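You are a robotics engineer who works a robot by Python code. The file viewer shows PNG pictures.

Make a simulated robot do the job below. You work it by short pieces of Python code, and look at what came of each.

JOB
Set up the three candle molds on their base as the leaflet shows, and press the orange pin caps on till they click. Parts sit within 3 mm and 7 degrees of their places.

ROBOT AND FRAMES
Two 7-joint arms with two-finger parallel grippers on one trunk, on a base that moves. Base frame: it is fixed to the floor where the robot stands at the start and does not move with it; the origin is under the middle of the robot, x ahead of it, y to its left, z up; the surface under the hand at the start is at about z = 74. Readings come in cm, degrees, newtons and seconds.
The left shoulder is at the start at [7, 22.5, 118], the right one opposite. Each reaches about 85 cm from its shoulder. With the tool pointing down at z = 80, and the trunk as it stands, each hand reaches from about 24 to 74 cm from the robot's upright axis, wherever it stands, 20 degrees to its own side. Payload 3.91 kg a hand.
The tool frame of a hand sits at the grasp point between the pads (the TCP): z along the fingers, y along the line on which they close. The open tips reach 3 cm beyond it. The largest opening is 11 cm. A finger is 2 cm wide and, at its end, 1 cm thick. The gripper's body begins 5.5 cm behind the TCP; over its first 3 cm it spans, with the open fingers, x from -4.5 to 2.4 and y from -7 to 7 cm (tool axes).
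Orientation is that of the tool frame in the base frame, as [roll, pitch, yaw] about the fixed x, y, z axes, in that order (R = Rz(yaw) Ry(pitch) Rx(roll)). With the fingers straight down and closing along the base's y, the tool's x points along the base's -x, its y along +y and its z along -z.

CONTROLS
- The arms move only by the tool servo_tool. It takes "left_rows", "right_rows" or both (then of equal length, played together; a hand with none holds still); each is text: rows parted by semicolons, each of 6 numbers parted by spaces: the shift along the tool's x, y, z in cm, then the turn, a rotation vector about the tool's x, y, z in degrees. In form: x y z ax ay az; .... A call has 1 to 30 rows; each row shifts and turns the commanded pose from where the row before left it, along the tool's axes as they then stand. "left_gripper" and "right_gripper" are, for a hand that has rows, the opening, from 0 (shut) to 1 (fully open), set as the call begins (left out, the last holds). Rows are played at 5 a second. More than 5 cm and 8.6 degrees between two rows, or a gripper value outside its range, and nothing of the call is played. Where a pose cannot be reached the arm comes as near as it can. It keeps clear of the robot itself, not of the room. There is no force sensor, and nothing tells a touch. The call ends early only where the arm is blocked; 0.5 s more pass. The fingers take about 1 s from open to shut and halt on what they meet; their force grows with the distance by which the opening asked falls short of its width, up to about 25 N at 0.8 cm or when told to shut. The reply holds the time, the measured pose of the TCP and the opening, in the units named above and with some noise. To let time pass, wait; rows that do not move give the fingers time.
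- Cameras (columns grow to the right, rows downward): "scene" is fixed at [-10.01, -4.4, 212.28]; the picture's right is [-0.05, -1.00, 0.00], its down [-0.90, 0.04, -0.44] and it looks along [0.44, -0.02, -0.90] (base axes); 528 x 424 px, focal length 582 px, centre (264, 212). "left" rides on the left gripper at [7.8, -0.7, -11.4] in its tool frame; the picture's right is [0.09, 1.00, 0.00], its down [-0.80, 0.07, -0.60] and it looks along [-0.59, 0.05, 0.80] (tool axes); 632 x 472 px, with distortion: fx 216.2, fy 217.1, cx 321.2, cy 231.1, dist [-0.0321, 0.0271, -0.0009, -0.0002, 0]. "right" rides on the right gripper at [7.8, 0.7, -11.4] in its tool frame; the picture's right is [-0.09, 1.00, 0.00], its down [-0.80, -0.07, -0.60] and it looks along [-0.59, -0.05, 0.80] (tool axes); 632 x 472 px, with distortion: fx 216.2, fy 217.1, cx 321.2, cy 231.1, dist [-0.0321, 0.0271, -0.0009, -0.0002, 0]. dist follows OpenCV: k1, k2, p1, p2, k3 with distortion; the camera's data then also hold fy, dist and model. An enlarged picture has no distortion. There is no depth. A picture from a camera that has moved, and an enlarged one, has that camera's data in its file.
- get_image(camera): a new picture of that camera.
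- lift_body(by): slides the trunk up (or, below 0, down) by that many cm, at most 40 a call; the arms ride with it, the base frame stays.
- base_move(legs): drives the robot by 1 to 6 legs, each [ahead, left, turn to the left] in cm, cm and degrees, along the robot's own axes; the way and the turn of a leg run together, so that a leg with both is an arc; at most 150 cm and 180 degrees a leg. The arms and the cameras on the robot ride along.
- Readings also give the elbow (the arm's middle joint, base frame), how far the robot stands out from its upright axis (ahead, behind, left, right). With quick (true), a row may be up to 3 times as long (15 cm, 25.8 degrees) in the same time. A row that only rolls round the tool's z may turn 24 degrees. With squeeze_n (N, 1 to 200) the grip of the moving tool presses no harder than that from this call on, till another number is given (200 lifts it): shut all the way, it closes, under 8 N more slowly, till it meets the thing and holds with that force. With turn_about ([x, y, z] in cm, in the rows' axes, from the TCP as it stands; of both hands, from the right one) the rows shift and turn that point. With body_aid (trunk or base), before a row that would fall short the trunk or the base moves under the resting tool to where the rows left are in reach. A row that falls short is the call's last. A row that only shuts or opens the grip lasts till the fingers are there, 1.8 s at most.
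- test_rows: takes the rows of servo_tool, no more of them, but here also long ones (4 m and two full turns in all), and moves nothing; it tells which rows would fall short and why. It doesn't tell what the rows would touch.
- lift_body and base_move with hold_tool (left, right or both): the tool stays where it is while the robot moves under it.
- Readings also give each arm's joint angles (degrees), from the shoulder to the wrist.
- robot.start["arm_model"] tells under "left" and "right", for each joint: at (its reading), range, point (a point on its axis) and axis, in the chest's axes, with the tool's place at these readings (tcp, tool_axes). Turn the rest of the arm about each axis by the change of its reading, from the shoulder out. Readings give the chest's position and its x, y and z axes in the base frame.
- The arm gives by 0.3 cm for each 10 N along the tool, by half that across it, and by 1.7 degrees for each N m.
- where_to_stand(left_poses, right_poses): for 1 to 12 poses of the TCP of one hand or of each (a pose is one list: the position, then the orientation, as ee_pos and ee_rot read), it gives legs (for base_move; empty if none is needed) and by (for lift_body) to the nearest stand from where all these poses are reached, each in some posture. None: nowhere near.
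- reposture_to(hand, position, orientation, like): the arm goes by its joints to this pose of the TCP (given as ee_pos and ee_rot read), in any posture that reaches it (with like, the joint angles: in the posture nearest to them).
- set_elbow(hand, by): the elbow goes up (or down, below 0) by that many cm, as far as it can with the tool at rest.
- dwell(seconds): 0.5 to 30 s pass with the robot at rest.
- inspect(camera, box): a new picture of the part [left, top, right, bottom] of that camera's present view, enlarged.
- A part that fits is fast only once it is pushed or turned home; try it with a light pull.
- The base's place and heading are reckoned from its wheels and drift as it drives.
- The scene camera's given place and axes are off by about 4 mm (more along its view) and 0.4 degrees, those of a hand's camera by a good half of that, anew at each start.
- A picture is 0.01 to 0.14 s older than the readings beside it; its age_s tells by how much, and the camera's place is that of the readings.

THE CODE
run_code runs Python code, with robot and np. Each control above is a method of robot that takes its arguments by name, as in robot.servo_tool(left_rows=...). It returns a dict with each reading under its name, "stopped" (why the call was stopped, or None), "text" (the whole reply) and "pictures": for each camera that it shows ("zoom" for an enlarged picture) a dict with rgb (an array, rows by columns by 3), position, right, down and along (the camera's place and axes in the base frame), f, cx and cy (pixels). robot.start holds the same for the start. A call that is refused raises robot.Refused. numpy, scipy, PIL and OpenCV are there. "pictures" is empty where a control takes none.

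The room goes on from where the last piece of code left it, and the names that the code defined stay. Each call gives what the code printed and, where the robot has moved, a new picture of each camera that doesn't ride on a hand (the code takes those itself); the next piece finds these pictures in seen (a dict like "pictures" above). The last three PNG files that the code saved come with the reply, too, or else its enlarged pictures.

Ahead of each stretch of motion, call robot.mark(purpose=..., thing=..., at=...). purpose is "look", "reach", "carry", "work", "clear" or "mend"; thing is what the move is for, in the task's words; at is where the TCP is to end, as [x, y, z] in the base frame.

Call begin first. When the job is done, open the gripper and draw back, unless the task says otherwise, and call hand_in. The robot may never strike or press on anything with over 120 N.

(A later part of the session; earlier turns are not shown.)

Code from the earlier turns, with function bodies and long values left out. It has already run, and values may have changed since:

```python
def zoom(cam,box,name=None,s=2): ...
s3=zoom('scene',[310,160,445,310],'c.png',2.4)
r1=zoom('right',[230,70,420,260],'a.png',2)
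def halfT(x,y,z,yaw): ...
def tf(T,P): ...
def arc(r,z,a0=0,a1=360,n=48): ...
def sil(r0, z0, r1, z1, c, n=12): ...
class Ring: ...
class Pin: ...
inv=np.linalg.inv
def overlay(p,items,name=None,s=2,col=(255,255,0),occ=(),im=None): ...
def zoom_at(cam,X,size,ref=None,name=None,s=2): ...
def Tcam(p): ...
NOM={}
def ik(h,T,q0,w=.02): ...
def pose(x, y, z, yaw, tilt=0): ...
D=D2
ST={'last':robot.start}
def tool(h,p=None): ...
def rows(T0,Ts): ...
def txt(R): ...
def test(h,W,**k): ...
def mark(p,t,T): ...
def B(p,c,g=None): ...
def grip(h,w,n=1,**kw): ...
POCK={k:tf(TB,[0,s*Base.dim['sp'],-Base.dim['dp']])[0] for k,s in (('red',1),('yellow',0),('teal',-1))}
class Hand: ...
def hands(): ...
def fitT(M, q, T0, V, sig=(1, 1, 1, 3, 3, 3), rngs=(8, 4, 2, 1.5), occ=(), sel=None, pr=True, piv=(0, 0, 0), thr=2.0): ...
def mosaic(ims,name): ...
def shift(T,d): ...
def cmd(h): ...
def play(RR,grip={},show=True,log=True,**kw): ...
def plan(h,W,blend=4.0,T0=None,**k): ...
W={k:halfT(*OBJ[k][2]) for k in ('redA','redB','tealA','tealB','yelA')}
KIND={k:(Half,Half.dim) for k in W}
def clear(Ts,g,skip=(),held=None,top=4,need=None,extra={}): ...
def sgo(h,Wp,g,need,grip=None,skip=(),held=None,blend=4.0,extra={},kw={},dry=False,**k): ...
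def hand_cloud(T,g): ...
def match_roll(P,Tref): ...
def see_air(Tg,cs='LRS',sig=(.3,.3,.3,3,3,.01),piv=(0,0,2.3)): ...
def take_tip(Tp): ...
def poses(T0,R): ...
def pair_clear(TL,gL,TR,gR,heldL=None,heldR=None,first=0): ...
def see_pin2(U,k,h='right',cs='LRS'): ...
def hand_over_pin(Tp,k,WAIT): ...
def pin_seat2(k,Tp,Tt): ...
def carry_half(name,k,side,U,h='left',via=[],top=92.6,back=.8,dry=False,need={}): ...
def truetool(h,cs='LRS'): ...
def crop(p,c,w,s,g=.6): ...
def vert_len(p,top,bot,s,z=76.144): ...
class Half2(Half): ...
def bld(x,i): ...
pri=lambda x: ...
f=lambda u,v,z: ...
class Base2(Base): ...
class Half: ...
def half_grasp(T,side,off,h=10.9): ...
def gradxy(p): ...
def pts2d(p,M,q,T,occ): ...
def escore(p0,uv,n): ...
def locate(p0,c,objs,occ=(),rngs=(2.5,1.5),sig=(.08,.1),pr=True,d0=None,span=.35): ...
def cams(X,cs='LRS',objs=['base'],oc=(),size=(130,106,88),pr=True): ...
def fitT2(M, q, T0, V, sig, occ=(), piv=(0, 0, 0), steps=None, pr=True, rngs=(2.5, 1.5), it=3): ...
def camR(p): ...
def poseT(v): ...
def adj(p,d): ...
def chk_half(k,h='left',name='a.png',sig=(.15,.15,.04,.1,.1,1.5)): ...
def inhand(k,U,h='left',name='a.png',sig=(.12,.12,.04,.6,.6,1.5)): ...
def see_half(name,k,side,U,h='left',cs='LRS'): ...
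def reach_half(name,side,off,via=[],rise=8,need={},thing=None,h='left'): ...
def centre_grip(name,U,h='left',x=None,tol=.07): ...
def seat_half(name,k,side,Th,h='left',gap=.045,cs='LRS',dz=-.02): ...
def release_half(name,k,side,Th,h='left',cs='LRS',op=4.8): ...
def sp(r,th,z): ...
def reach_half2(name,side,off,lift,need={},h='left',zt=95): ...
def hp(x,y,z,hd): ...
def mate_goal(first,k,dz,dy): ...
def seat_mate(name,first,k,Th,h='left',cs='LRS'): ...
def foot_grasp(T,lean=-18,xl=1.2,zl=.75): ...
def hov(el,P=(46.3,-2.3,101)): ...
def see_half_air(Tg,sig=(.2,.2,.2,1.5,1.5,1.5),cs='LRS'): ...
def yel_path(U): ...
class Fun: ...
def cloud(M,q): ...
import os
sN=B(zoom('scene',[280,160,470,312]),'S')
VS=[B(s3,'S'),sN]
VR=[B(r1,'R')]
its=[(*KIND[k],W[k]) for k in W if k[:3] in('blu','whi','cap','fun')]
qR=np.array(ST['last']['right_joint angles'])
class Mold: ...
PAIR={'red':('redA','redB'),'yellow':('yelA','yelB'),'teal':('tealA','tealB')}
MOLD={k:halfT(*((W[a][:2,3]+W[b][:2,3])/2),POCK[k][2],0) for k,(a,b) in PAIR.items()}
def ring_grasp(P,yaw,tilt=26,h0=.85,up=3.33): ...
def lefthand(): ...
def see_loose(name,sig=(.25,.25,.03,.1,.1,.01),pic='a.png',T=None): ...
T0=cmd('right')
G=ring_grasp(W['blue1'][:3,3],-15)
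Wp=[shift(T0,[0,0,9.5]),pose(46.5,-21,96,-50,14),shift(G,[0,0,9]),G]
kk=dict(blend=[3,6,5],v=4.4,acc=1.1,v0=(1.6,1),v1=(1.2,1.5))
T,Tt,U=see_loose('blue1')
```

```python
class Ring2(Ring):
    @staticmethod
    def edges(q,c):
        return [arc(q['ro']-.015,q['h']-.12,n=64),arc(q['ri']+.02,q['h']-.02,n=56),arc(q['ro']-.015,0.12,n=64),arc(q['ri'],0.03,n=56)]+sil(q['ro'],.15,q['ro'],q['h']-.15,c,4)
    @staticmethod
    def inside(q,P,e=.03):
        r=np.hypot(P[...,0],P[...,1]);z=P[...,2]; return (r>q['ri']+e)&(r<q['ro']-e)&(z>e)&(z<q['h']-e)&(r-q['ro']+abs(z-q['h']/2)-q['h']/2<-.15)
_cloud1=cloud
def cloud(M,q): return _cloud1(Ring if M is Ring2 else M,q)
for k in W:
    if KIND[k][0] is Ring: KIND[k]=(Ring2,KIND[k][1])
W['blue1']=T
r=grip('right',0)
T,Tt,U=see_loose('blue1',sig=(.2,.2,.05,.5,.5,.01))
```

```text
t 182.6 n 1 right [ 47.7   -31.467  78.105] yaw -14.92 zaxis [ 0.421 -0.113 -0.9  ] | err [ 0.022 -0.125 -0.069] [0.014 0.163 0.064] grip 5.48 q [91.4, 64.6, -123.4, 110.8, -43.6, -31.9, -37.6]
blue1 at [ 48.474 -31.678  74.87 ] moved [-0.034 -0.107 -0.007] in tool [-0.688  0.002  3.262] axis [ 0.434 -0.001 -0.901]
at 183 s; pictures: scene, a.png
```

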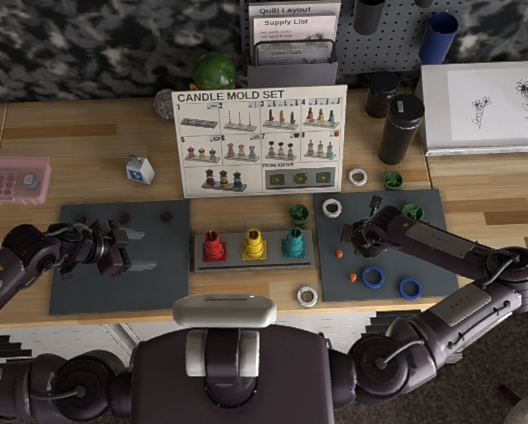

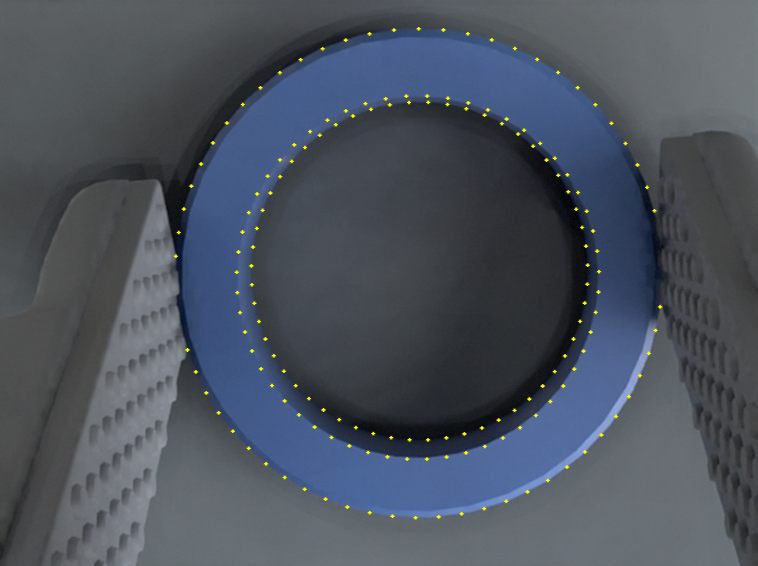

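```python
def put_pose(U,xy,z,hd,ax=(0,0,1)):
    # tool pose that stands the held part's axis along ax at (xy,z), the camera toward heading hd
    a=U[:3,2]; x=np.array([1.,0,0])-a*a[0]; x/=np.linalg.norm(x); F=np.eye(4); F[:3,:3]=np.stack([x,np.cross(a,x),a],1); F[:3,3]=U[:3,3]
    a=np.array(ax,float); a/=np.linalg.norm(a); x=np.array([np.cos(np.radians(hd)),np.sin(np.radians(hd)),0]); x-=a*(a@x); x/=np.linalg.norm(x)
    Gw=np.eye(4); Gw[:3,:3]=np.stack([x,np.cross(a,x),a],1); Gw[:3,3]=[xy[0],xy[1],z]; return Gw@inv(F)
def carry_ring(name,k,U,z=86.35,hd=0,top=93,lift=None,via=[],need={},dry=False):
    T0=cmd('right'); xy=MOLD[k][:2,3]; H=put_pose(U,xy,z,hd); A=put_pose(U,xy,top,hd); z0=(T0@U)[2,3]
    Wp=[shift(T0,[0,0,top-z0] if lift is None else lift)]+via+[A,H]
    kk=dict(blend=[9]+[6]*len(via)+[2.6],v=4.4,acc=1.1,v0=(1.4,.8),v1=(1.1,1.5)); nd={'*':2.0,'pin_'+k:1.0,PAIR[k][0]:.3,PAIR[k][1]:.3}; nd.update(need)
    mark('carry',ST['thing'],H)
    sgo('right',Wp,ST['last']['right_grip_width'],nd,skip=[name],held=tf(U,cloud(*KIND[name])),extra=lefthand(),dry=dry,**kk)
def placed(k): return [(*KIND[j],W[j]) for j in W if j[:3] in('blu','whi','fun','cap') and j in ST.get('done',[]) and np.linalg.norm(W[j][:2,3]-MOLD[k][:2,3])<1]
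def see_ring(name,k,U,pic='a.png'):
    M,q=KIND[name]; oc=hands(); Tg=tool('right')@U; pin=(Pin,Pin.dim,W['pin_'+k]); pl=placed(k)
    v=B(zoom_at('right',tf(Tg,cloud(M,q)),106),'R'); Tt=Tcam(v)@inv(NOM['right']@poseT(D['R']))
    Tm=fitT2(Mold,Mold.dim,MOLD[k],[v],(.15,.15,.04,.15,.15,.01),oc+pl+[(M,q,Tt@U)],piv=(0,0,9),pr=False)
    Tr=fitT2(M,q,Tt@U,[v],(.05,.05,.04,.4,.4,.01),oc+[(Mold,Mold.dim,Tm)],pr=False)
    d=(inv(Tm)@Tr); U2=inv(Tt)@Tr
    print('mold seen off',tf(Tm,[0,0,9])[0]-tf(MOLD[k],[0,0,9])[0],'ring in mold frame',d[:3,3],'axis',d[:3,2],'in tool',U2[:3,3],U2[:3,2])
    vl=B(zoom_at('left',tf(Tg,cloud(M,q)),106),'L')
    if pic: mosaic([overlay(v,[(M,q,Tr),(Mold,Mold.dim,Tm)],s=1,occ=oc+pl+[(M,q,Tr)]),overlay(vl,[(M,q,Tr)],s=1,occ=oc+[(Mold,Mold.dim,MOLD[k])])],pic)
    ST['v']=v; ST['vl']=vl; return Tm,Tr,Tt,U2
ST['thing']='blue ring'; ST['done']=[]
carry_ring('blue1','red',U)
Tm,Tr,Tt,U=see_ring('blue1','red',U)
```

```text
clear [('redA', (0.62, 131, 'held')), ('redB', (0.67, 131, 'held')), ('pin_red', (1.98, 148, 'held')), ('cap1', (3.38, 0, 3))] of 149
t 186.8 n 18 right [45.536  5.816 89.579] yaw 0.21 zaxis [ 0.439  0.002 -0.899] | err [ 0.041  0.014 -0.005] [-0.053 -0.27   0.165] grip 5.48 q [108.6, -1.9, -114.9, 101.4, -67.1, -12.1, 12.4]
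mold seen off [-0.161  0.09  -0.066] ring in mold frame [ 0.223 -0.08  11.051] axis [-0.007  0.002  1.   ] in tool [-0.699  0.006  3.277] [ 0.433 -0.003 -0.902]
at 187 s; pictures: scene, a.png
```

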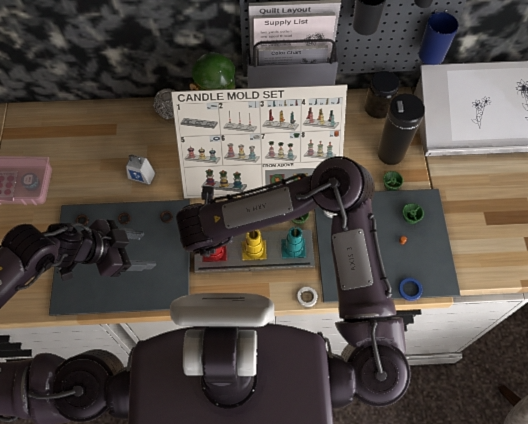

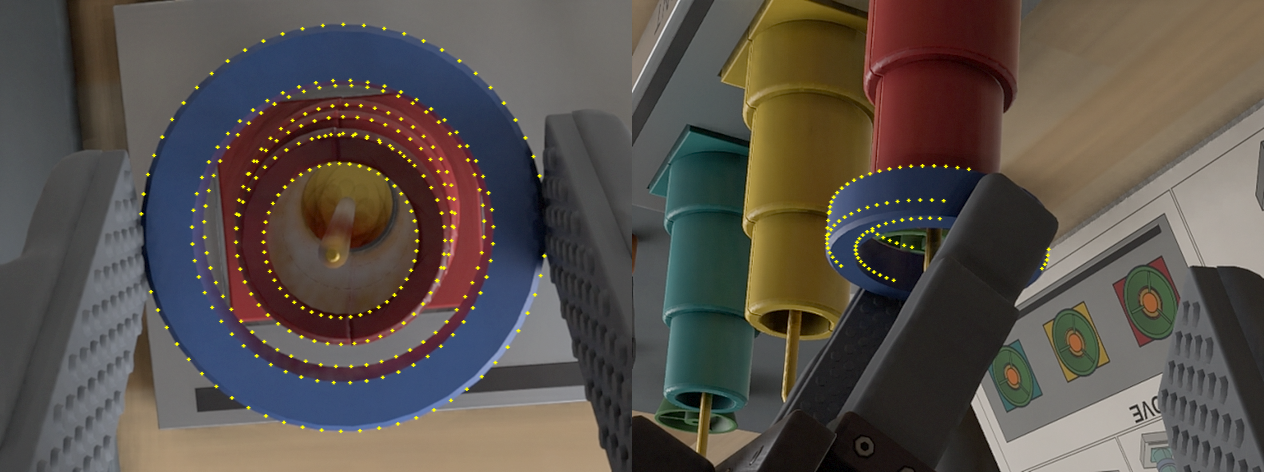

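```python
def lower(Tm,Tt,U,zs,hd=0,lead=None,**kw):
    # bring the held part onto the axis of Tm, through the heights zs (in Tm's frame)
    Gs=[put_pose(U,Tm[:2,3]+Tm[:2,2]*z,Tm[2,3]+z,hd,Tm[:3,2]) for z in zs]
    return play({'right':rows(Tt,Gs)},log=False,**kw),Gs[-1]
mark('carry','blue ring',put_pose(U,MOLD['red'][:2,3],78.8,0))
lower(Tm,Tt,U,[10.75,10.0,8.9,8.15,7.85])
Tm,Tr,Tt,U=see_ring('blue1','red',U)
```

```text
t 188.1 n 5 right [45.203  5.934 86.347] yaw 0.11 zaxis [ 0.429  0.008 -0.903] | err [-0.076  0.056 -0.043] [ 0.24  -0.064  0.182] grip 5.48 q [104.8, -3.0, -117.5, 99.8, -64.6, -15.1, 12.1]
mold seen off [-0.133  0.088 -0.055] ring in mold frame [-0.176  0.064  7.8  ] axis [ 0.006 -0.005  1.   ] in tool [-0.704  0.005  3.274] [ 0.436 -0.003 -0.9  ]
at 188 s; pictures: scene, a.png
```

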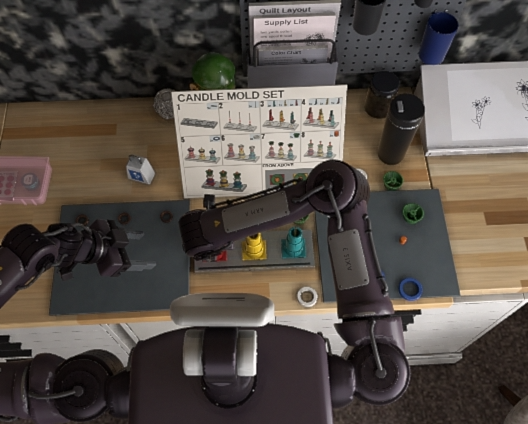

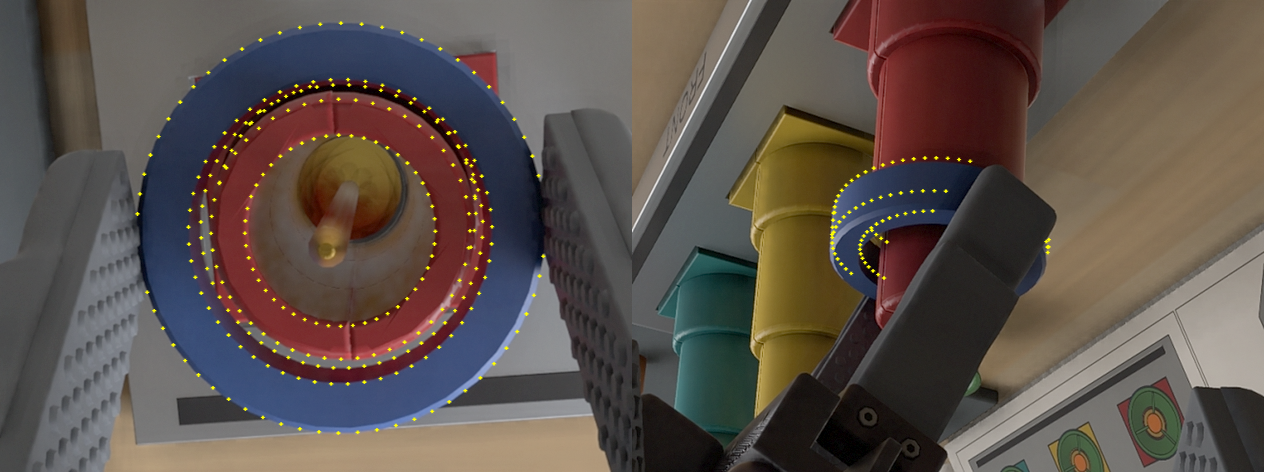

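```python
lower(Tm,Tt,U,[7.72,7.58])
Tm,Tr,Tt,U=see_ring('blue1','red',U)
```

```text
t 188.7 n 2 right [45.403  5.954 86.172] yaw 0.19 zaxis [ 0.436 -0.002 -0.9  ] | err [-0.031  0.126  0.006] [-0.129 -0.186  0.289] grip 5.48 q [104.6, -3.6, -117.9, 99.2, -64.9, -15.4, 12.1]
mold seen off [-0.127  0.126 -0.037] ring in mold frame [0.051 0.007 7.609] axis [-0.007  0.011  1.   ] in tool [-0.699  0.008  3.28 ] [ 0.431 -0.006 -0.902]
at 189 s; pictures: scene, a.png
```

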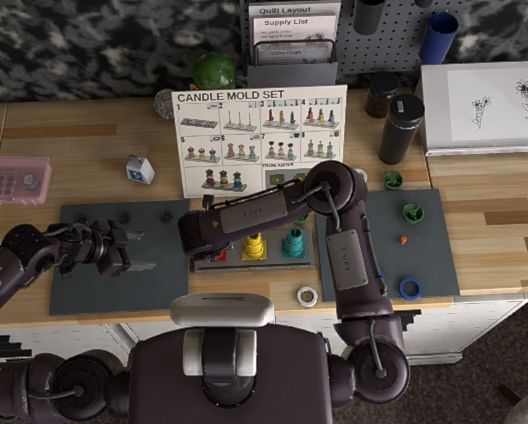

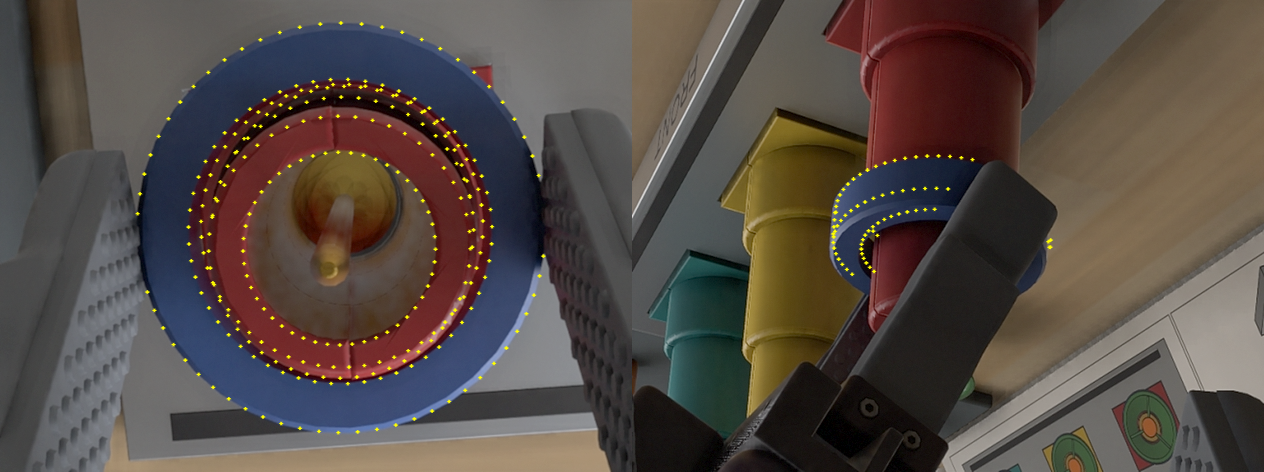

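```python
def slide(Tm,Tr,Tt,zs,gain=1.,**kw):
    d=(inv(Tm)@Tr)[:3,3]; R_=Tm[:3,:3]
    Gs=[shift(Tt,R_@np.array([-d[0]*gain,-d[1]*gain,z-d[2]])) for z in zs]
    return play({'right':rows(Tt,Gs)},log=False,**kw)
slide(Tm,Tr,Tt,[7.35,7.0,6.4,5.5,4.6,3.9,3.56,3.46],gain=.6)
def see_side(name,k,z,pic='a.png',cs='L'):
    M,q=KIND[name]; oc=hands(); Tg=shift(MOLD[k],[0,0,z]); mo=[(Mold,Mold.dim,MOLD[j]) for j in MOLD]
    V=cams(tf(Tg,cloud(M,q)),cs,oc=oc+mo+[(M,q,Tg)],size=(106,106,88),pr=False)
    T=fitT2(M,q,Tg,V,(.05,.05,.15,1.,1.,.01),oc+mo+[(*KIND[j],W[j]) for j in ST['done']],pr=False); d=inv(MOLD[k])@T
    print(name,'from the side',d[:3,3],'axis',d[:3,2])
    if pic: mosaic([overlay(v,[(M,q,T)],s=1,occ=oc+mo) for v in V]+[crop(V[0],Tg[:3,3],300,2.1)],pic)
    return T
Tm,Tr,Tt,U=see_ring('blue1','red',U); T=see_side('blue1','red',3.46,'b.png')
```

```text
t 190.5 n 8 right [45.531  5.889 82.069] yaw 0.19 zaxis [ 0.438 -0.    -0.899] | err [0.145 0.051 0.051] [-0.026 -0.301  0.289] grip 5.48 q [99.7, -5.3, -121.7, 95.6, -61.4, -19.0, 10.6]
mold seen off [-0.004  0.091  0.009] ring in mold frame [ 0.053 -0.012  3.463] axis [-0.006  0.008  1.   ] in tool [-0.696  0.007  3.28 ] [ 0.431 -0.007 -0.902]
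blue1 from the side [ 0.08  -0.002  3.576] axis [0.002 0.005 1.   ]
at 190 s; pictures: scene, a.png, b.png
```

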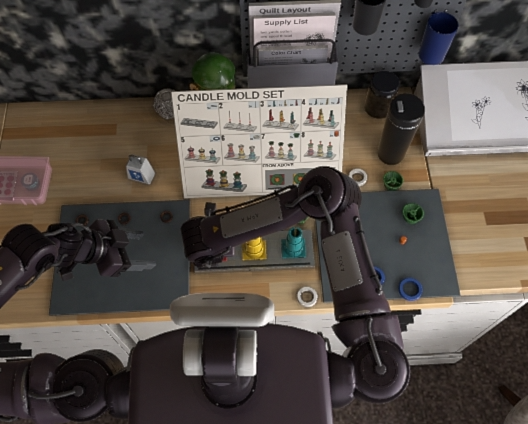

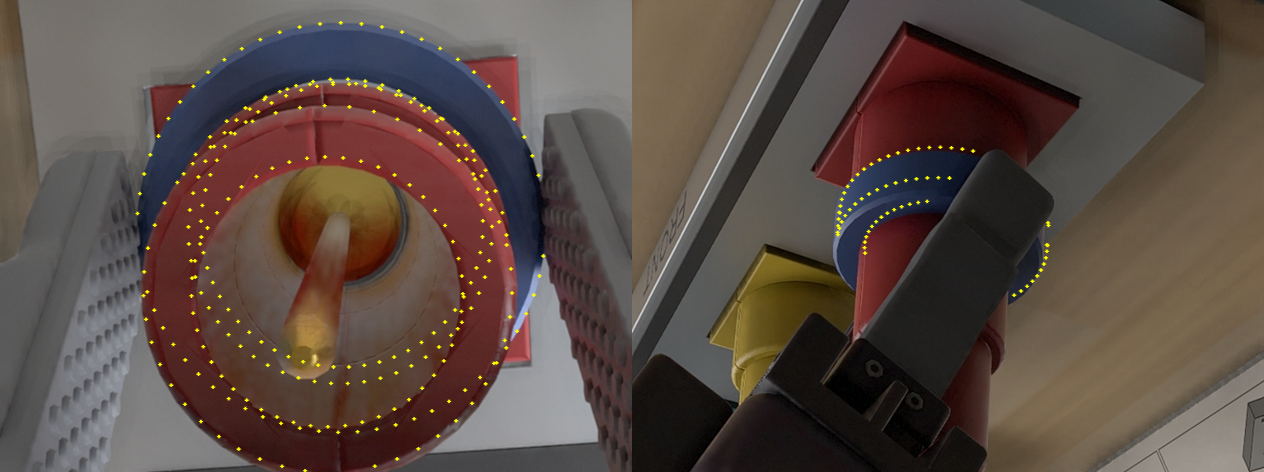

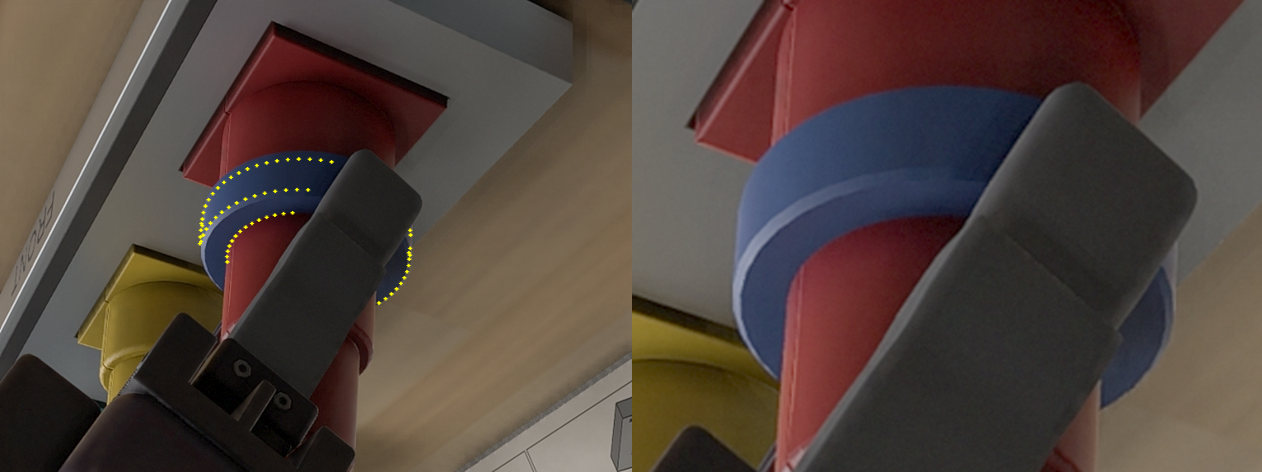

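```python
def _e(q,c): return [arc(q['ro']-.015,q['h']-.12,n=64),arc(q['ri']+.02,q['h']-.02,n=56),arc(q['ro']-.015,0.03,n=64),arc(q['ri'],0.03,n=56)]+sil(q['ro'],.1,q['ro'],q['h']-.15,c,4)
Ring2.edges=staticmethod(_e)
def let_go(name,k,z,op,pic='a.png'):
    mark('clear',ST['thing'],tool('right')); grip('right',op)
    T=see_side(name,k,z,None); W[name]=shift(MOLD[k],[0,0,z]); ST['done'].append(name)
    v=B(zoom_at('right',tf(W[name],cloud(*KIND[name])),106),'R'); vl=B(zoom_at('left',tf(W[name],cloud(*KIND[name])),106),'L')
    mosaic([crop(v,W[name][:3,3],620,1),crop(vl,W[name][:3,3]+[0,0,2],440,1.4)],pic)
let_go('blue1','red',3.46,6.7)
for hd in (-60,-45,-30,30,45):
    print(hd,end=' '); clear([ring_grasp(W['blue2'][:3,3],hd)],6.7,skip=['blue2'],top=3)
```

```text
t 191.2 n 1 right [45.501  5.895 81.921] yaw 0.21 zaxis [ 0.437 -0.002 -0.899] | err [ 0.115  0.057 -0.097] [-0.122 -0.22   0.308] grip 6.7 q [99.6, -5.3, -121.8, 95.5, -61.4, -19.0, 10.5]
blue1 from the side [0.074 0.027 3.561] axis [ 0.004 -0.005  1.   ]
-60 clear [('cap2', (2.08, 0, 3)), ('blue3', (2.64, 0, 0)), ('cap1', (4.05, 0, 3))] of 1
-45 clear [('cap2', (1.25, 0, 3)), ('blue3', (2.14, 0, 0)), ('cap1', (4.33, 0, 3))] of 1
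-30 clear [('cap2', (0.41, 0, 2)), ('blue3', (2.19, 0, 0)), ('cap1', (4.61, 0, 3))] of 1
30 clear [('cap2', (0.58, 0, 2)), ('blue3', (3.28, 0, 1)), ('cap3', (7.45, 0, 1))] of 1
45 clear [('cap2', (1.61, 0, 2)), ('blue3', (4.38, 0, 1)), ('cap3', (7.22, 0, 1))] of 1
at 191 s; pictures: scene, a.png
```

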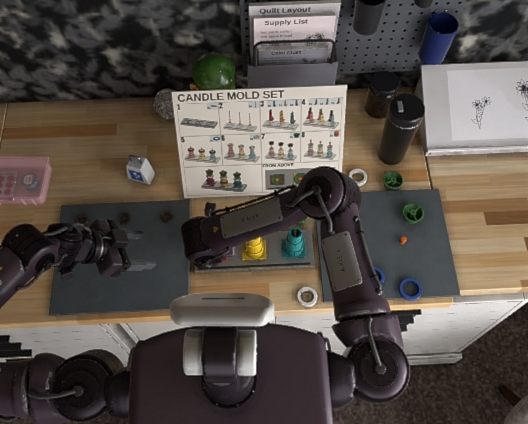

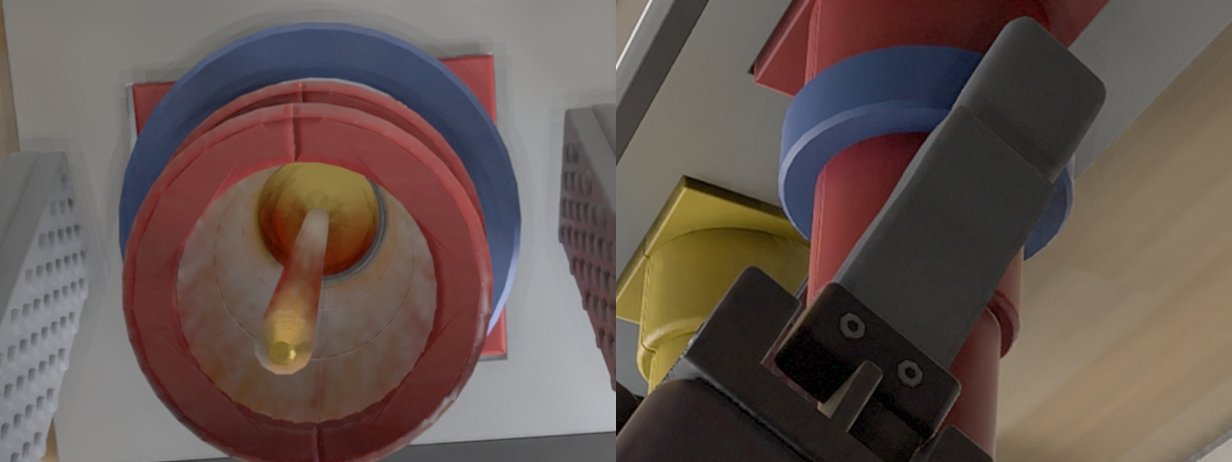

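```python
def fetch(name,G,op,k,up=(-4.5,0,11.5),via=[],high=9,need={},dry=False,now=None,blend=None):
    T0=cmd('right'); Wp=[shift(T0,up)]+via+[shift(G,[0,0,high]),G]; kk=dict(blend=blend or [5]+[6]*len(via)+[5],v=4.4,acc=1.1,v0=(1.6,1),v1=(1.1,1.5))
    nd={'*':1.8,name:.45,'pin_'+k:.8,PAIR[k][0]:.9,PAIR[k][1]:.9,ST['done'][-1]:.3}; nd.update(need)
    tx=robot.test_rows(right_rows=txt(plan('right',Wp,**kk)[:30]))['text']; assert 'every row' in tx,tx
    if not dry: mark('reach',ST['thing'],G)
    sgo('right',Wp,op,nd,grip=op,extra=lefthand(),dry=dry,**kk)
G=ring_grasp(W['blue2'][:3,3],-52)
fetch('blue2',G,6.8,'red',via=[pose(39.5,-14,93.5,-22,26)],need={'cap2':1.2})
T,Tt,U=see_loose('blue2'); W['blue2']=T; print('tool vs goal',Tt[:3,3]-ring_grasp(T[:3,3],-52)[:3,3])
```

```text
clear [('blue1', (0.59, 0, 0)), ('blue2', (0.61, 131, 2)), ('pin_red', (1.34, 0, 4)), ('redB', (1.39, 0, 0))] of 150
t 195.4 n 18 right [ 37.027 -32.844  78.189] yaw -51.98 zaxis [ 0.27  -0.346 -0.899] | err [-0.119 -0.058  0.008] [-0.001 -0.043  0.027] grip 6.79 q [92.8, 60.3, -128.9, 122.1, -67.7, -41.6, 23.4]
blue2 at [ 37.545 -33.471  74.938] moved [-0.142 -0.023  0.095] in tool [-0.696 -0.02   3.278] axis [ 0.438  0.    -0.899]
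tool vs goal [ 0.006 -0.042 -0.079]
at 195 s; pictures: scene, a.png
```

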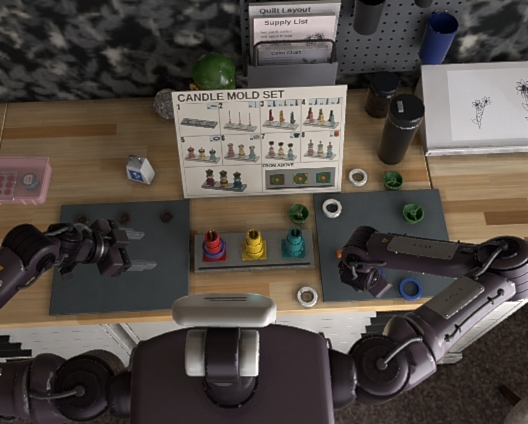

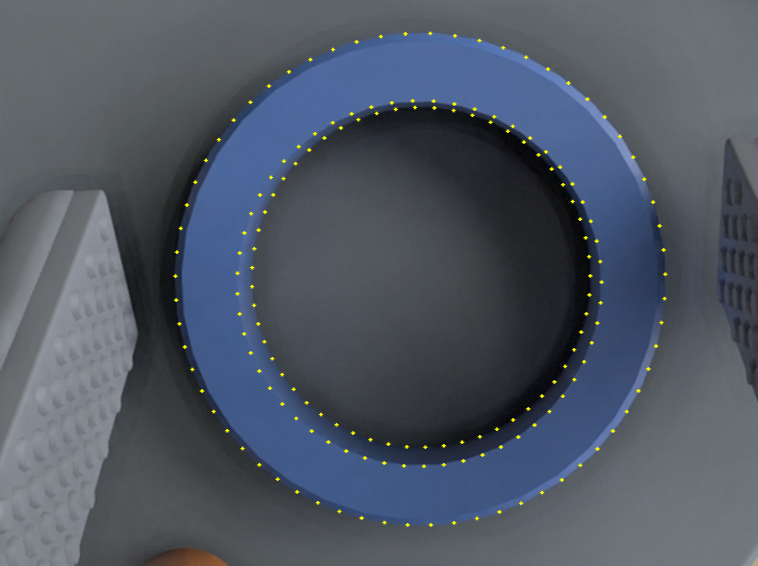

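```python
r=grip('right',0); assert 5.3<r['right_grip_width']<5.7
T,Tt,U=see_loose('blue2',sig=(.15,.15,.05,.5,.5,.01),pic=None)
carry_ring('blue2','yellow',U,lift=[0,0,18],need={'cap2':1.5})
Tm,Tr,Tt,U=see_ring('blue2','yellow',U)
```

```text
t 197.0 n 1 right [ 37.116 -32.841  78.245] yaw -52.02 zaxis [ 0.275 -0.346 -0.897] | err [-0.03  -0.055  0.064] [-0.034 -0.327 -0.009] grip 5.42 q [92.8, 60.5, -128.9, 122.2, -67.7, -41.9, 23.4]
blue2 at [ 37.63  -33.477  75.015] moved [ 0.086 -0.006  0.076] in tool [-0.694 -0.001  3.259] axis [ 0.44  -0.003 -0.898]
clear [('yelB', (0.62, 112, 'held')), ('yelA', (0.64, 112, 'held')), ('cap2', (1.54, 113, 'held')), ('pin_yellow', (1.94, 109, 'held'))] of 128
t 200.7 n 16 right [45.62  -4.152 89.609] yaw 0.08 zaxis [ 0.436  0.005 -0.9  ] | err [0.102 0.049 0.025] [0.13  0.208 0.006] grip 5.42 q [113.5, 15.3, -121.6, 116.3, -61.2, -16.0, 7.7]
mold seen off [-0.191  0.071 -0.014] ring in mold frame [ 0.275 -0.008 11.031] axis [ 0.006 -0.004  1.   ] in tool [-0.707  0.001  3.266] [ 0.442 -0.002 -0.897]
at 201 s; pictures: scene, a.png
```

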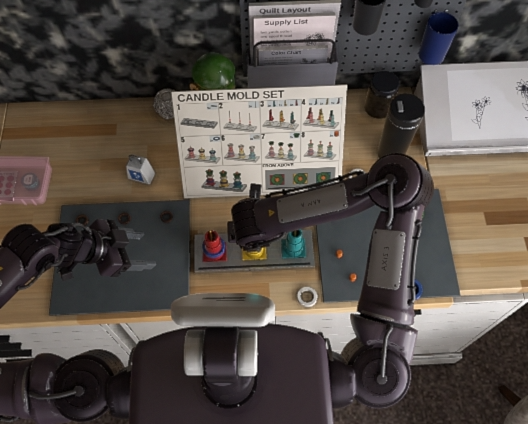

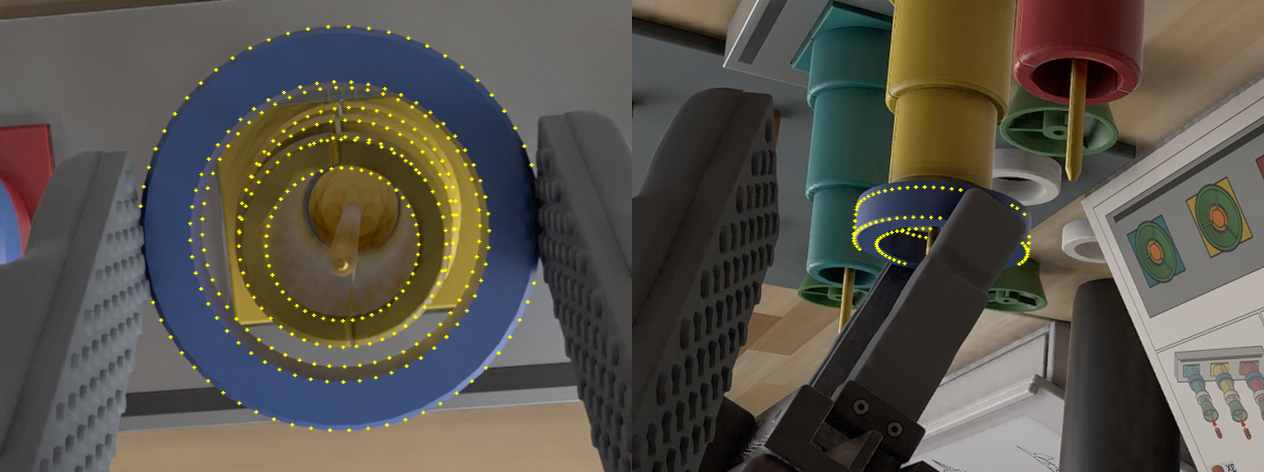

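```python
mark('carry','blue ring',put_pose(U,MOLD['yellow'][:2,3],78.8,0))
slide(Tm,Tr,Tt,[10.75,10.0,8.9,8.05,7.65],gain=.8)
Tm,Tr,Tt,U=see_ring('blue2','yellow',U)
```

```text
t 202.1 n 5 right [45.309 -4.182 86.182] yaw 0.07 zaxis [ 0.435  0.007 -0.9  ] | err [ 0.     0.021 -0.019] [ 0.253  0.254 -0.004] grip 5.42 q [109.1, 14.0, -124.3, 114.5, -58.7, -20.4, 6.9]
mold seen off [-0.217  0.159 -0.036] ring in mold frame [-0.01  -0.121  7.624] axis [ 0.003 -0.003  1.   ] in tool [-0.707  0.003  3.268] [ 0.439 -0.004 -0.898]
at 202 s; pictures: scene, a.png
```

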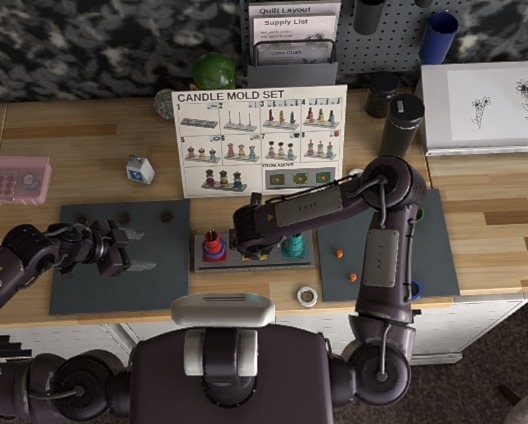

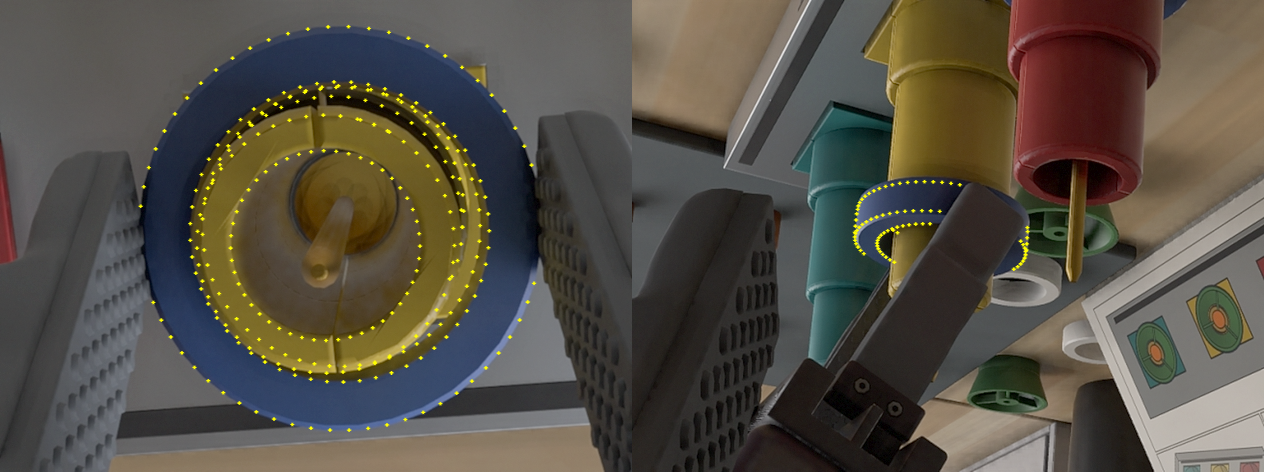

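```python
def enter(name,k,Tm,Tr,Tt,U,zs1,zs2,gain=.9):
    slide(Tm,Tr,Tt,zs1,gain=gain)
    Tm,Tr,Tt,U2=see_ring(name,k,U); d=(inv(Tm)@Tr)[:3,3]
    assert np.linalg.norm(U2[:3,3]-U[:3,3])<.08 and d[2]<zs1[-1]+.22,'ring may be caught'
    slide(Tm,Tr,Tt,zs2,gain=.5); return see_ring(name,k,U2)
Tm,Tr,Tt,U=enter('blue2','yellow',Tm,Tr,Tt,U,[7.55,7.35,7.05,6.7],[6.2,5.4,4.5,3.85,3.55,3.45])
T=see_side('blue2','yellow',3.46,'b.png')
```

```text
t 203.3 n 4 right [45.355 -4.173 85.258] yaw -0.03 zaxis [ 0.436  0.005 -0.9  ] | err [ 0.034 -0.074 -0.018] [ 0.151  0.191 -0.109] grip 5.42 q [107.8, 13.2, -124.8, 113.5, -58.1, -21.3, 6.7]
mold seen off [-0.161 -0.058  0.055] ring in mold frame [-0.022  0.105  6.62 ] axis [ 0.001 -0.004  1.   ] in tool [-0.705  0.001  3.259] [ 0.437 -0.003 -0.899]
t 204.7 n 6 right [45.476 -4.156 82.027] yaw 0.07 zaxis [ 0.437  0.004 -0.9  ] | err [ 0.13   0.009 -0.079] [ 0.07   0.185 -0.003] grip 5.42 q [103.9, 11.3, -128.1, 110.3, -54.5, -24.4, 5.3]
mold seen off [-0.045  0.026  0.008] ring in mold frame [-0.017  0.038  3.442] axis [ 0.    -0.003  1.   ] in tool [-0.698  0.002  3.254] [ 0.436 -0.002 -0.9  ]
blue2 from the side [0.009 0.044 3.496] axis [0.015 0.001 1.   ]
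at 205 s; pictures: scene, a.png, b.png
```

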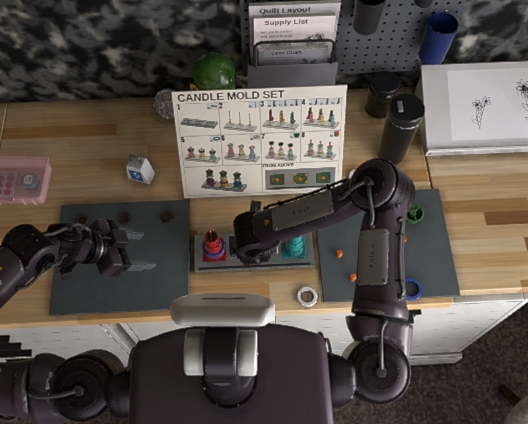

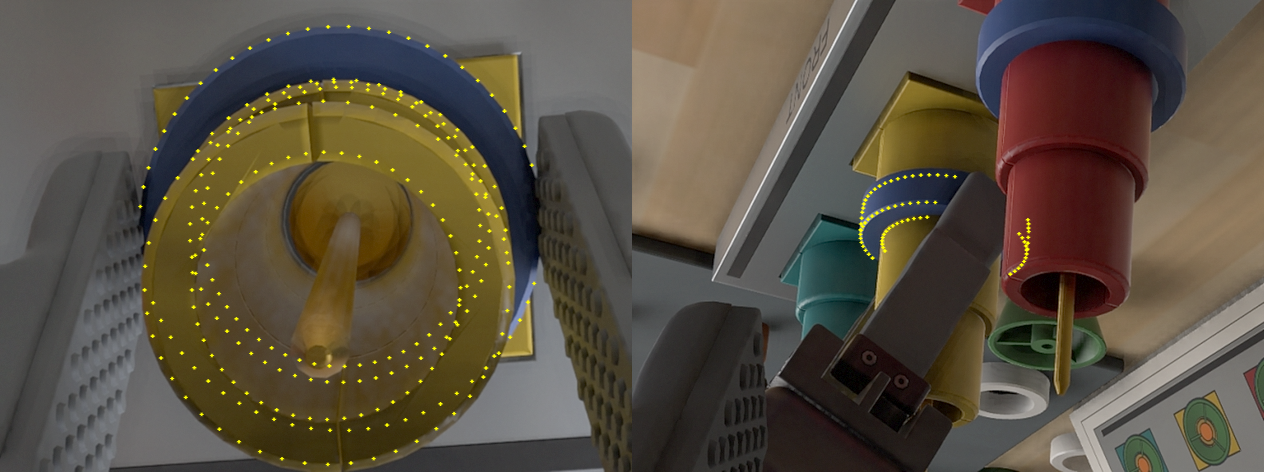

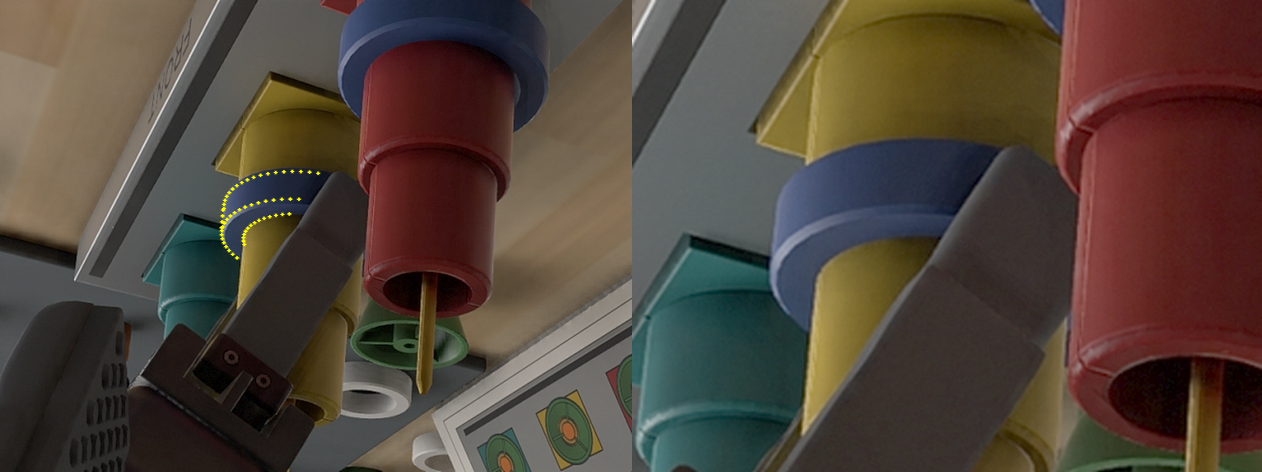

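```python
let_go('blue2','yellow',3.46,6.8,'b.png')
G=ring_grasp(W['blue3'][:3,3]+[-.1,0,.05],-45)
fetch('blue3',G,6.8,'yellow',via=[pose(38.5,-22,93,-20,26)])
T,Tt,U=see_loose('blue3'); W['blue3']=T; print('tool vs goal',Tt[:3,3]-ring_grasp(T[:3,3],-45)[:3,3])
```

```text
t 205.4 n 1 right [45.397 -4.15  82.099] yaw -0.05 zaxis [ 0.444  0.003 -0.896] | err [ 0.052  0.015 -0.007] [ 0.036 -0.318 -0.126] grip 6.82 q [103.8, 11.1, -128.2, 110.5, -54.7, -25.1, 5.7]
blue2 from the side [0.017 0.015 3.48 ] axis [0.01  0.002 1.   ]
clear [('blue3', (0.55, 132, 2)), ('blue2', (0.57, 0, 0)), ('pin_yellow', (1.38, 0, 4)), ('yelA', (1.39, 133, 0))] of 150
t 209.6 n 18 right [ 33.487 -41.728  78.084] yaw -44.79 zaxis [ 0.314 -0.31  -0.897] | err [-0.003 -0.066 -0.144] [-0.1   -0.162  0.196] grip 6.82 q [92.8, 93.3, -129.6, 125.4, -47.1, -44.9, -25.2]
blue3 at [ 34.15  -42.288  74.825] moved [-0.02  -0.04  -0.032] in tool [-0.663 -0.066  3.306] axis [ 0.441 -0.001 -0.897]
tool vs goal [-0.062 -0.042 -0.071]
at 210 s; pictures: scene, b.png, a.png
```

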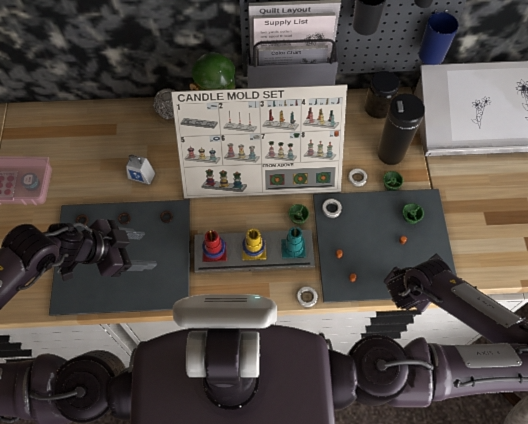

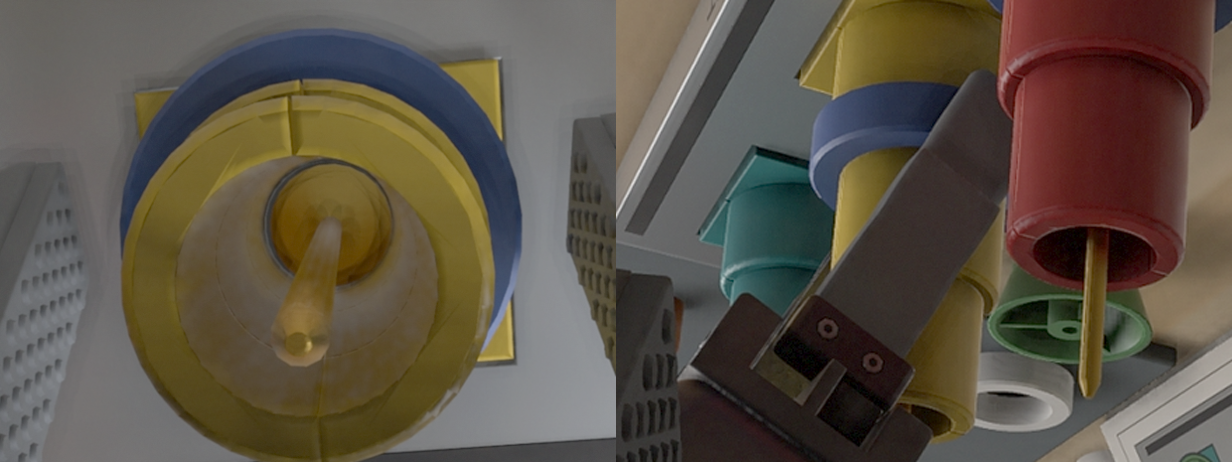

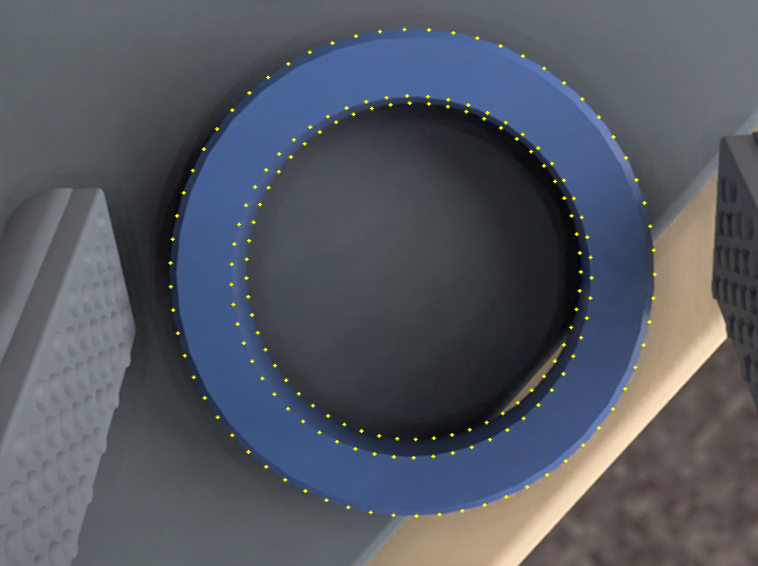

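```python
SF={k:B(zoom_at('scene',tf(W[k],cloud(Fun,Fun.dim)),88),'S') for k in ('fun1','fun2','fun3')}
SBot=B(zoom('scene',[325,60,475,200],'b.png',1.3),'S')
LF=B(zoom_at('left',np.array([[55.75,-16.3,76],[64.5,-42.3,76],[54,-45.7,76]]),106),'L')
r=grip('right',0); assert 5.3<r['right_grip_width']<5.7
T,Tt,U=see_loose('blue3',sig=(.15,.15,.05,.5,.5,.01),pic=None)
OFF=np.array([-.2,.04])
def carry_ring(name,k,U,z=86.35,hd=0,top=93,lift=None,via=[],need={},dry=False,off=None,b0=9):
    T0=cmd('right'); xy=MOLD[k][:2,3]+(OFF if off is None else off); H=put_pose(U,xy,z,hd); A=put_pose(U,xy,top,hd); z0=(T0@U)[2,3]
    Wp=[shift(T0,[0,0,top-z0] if lift is None else lift)]+via+[A,H]
    kk=dict(blend=[b0]+[6]*len(via)+[2.6],v=4.4,acc=1.1,v0=(1.4,.8),v1=(1.1,1.5)); nd={'*':2.0,'pin_'+k:1.0,PAIR[k][0]:.3,PAIR[k][1]:.3}; nd.update(need)
    tx=robot.test_rows(right_rows=txt(plan('right',Wp,**kk)[:30]))['text']; assert 'every row' in tx,tx
    if not dry: mark('carry',ST['thing'],H)
    sgo('right',Wp,ST['last']['right_grip_width'],nd,skip=[name],held=tf(U,cloud(*KIND[name])),extra=lefthand(),dry=dry,**kk)
carry_ring('blue3','teal',U,lift=[1,1,18])
Tm,Tr,Tt,U=see_ring('blue3','teal',U)
```

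```text
t 210.8 n 1 right [ 33.57  -41.541  78.198] yaw -44.76 zaxis [ 0.311 -0.31  -0.898] | err [ 0.08   0.121 -0.03 ] [-0.068  0.029  0.226] grip 5.47 q [92.9, 93.2, -129.5, 125.4, -47.6, -44.6, -24.9]
blue3 at [ 34.186 -42.156  74.932] moved [0.036 0.132 0.107] in tool [-0.652  0.001  3.316] axis [ 0.441 -0.002 -0.898]
clear [('tealB', (0.54, 111, 'held')), ('tealA', (0.6, 111, 'held')), ('pin_teal', (1.88, 110, 'held')), ('yelA', (4.67, 111, 2))] of 127
t 216.1 n 16 right [ 45.291 -14.161  89.474] yaw 0.09 zaxis [ 0.439  0.007 -0.899] | err [ 0.071  0.032 -0.126] [0.315 0.109 0.042] grip 5.47 q [-59.9, 146.5, 46.9, 125.9, -52.8, -19.6, -5.5]
mold seen off [-0.19   0.136 -0.02 ] ring in mold frame [ 0.071 -0.046 10.876] axis [ 0.001 -0.005  1.   ] in tool [-0.653  0.     3.325] [ 0.44  -0.003 -0.898]
at 216 s; pictures: scene, b.png, a.png
```

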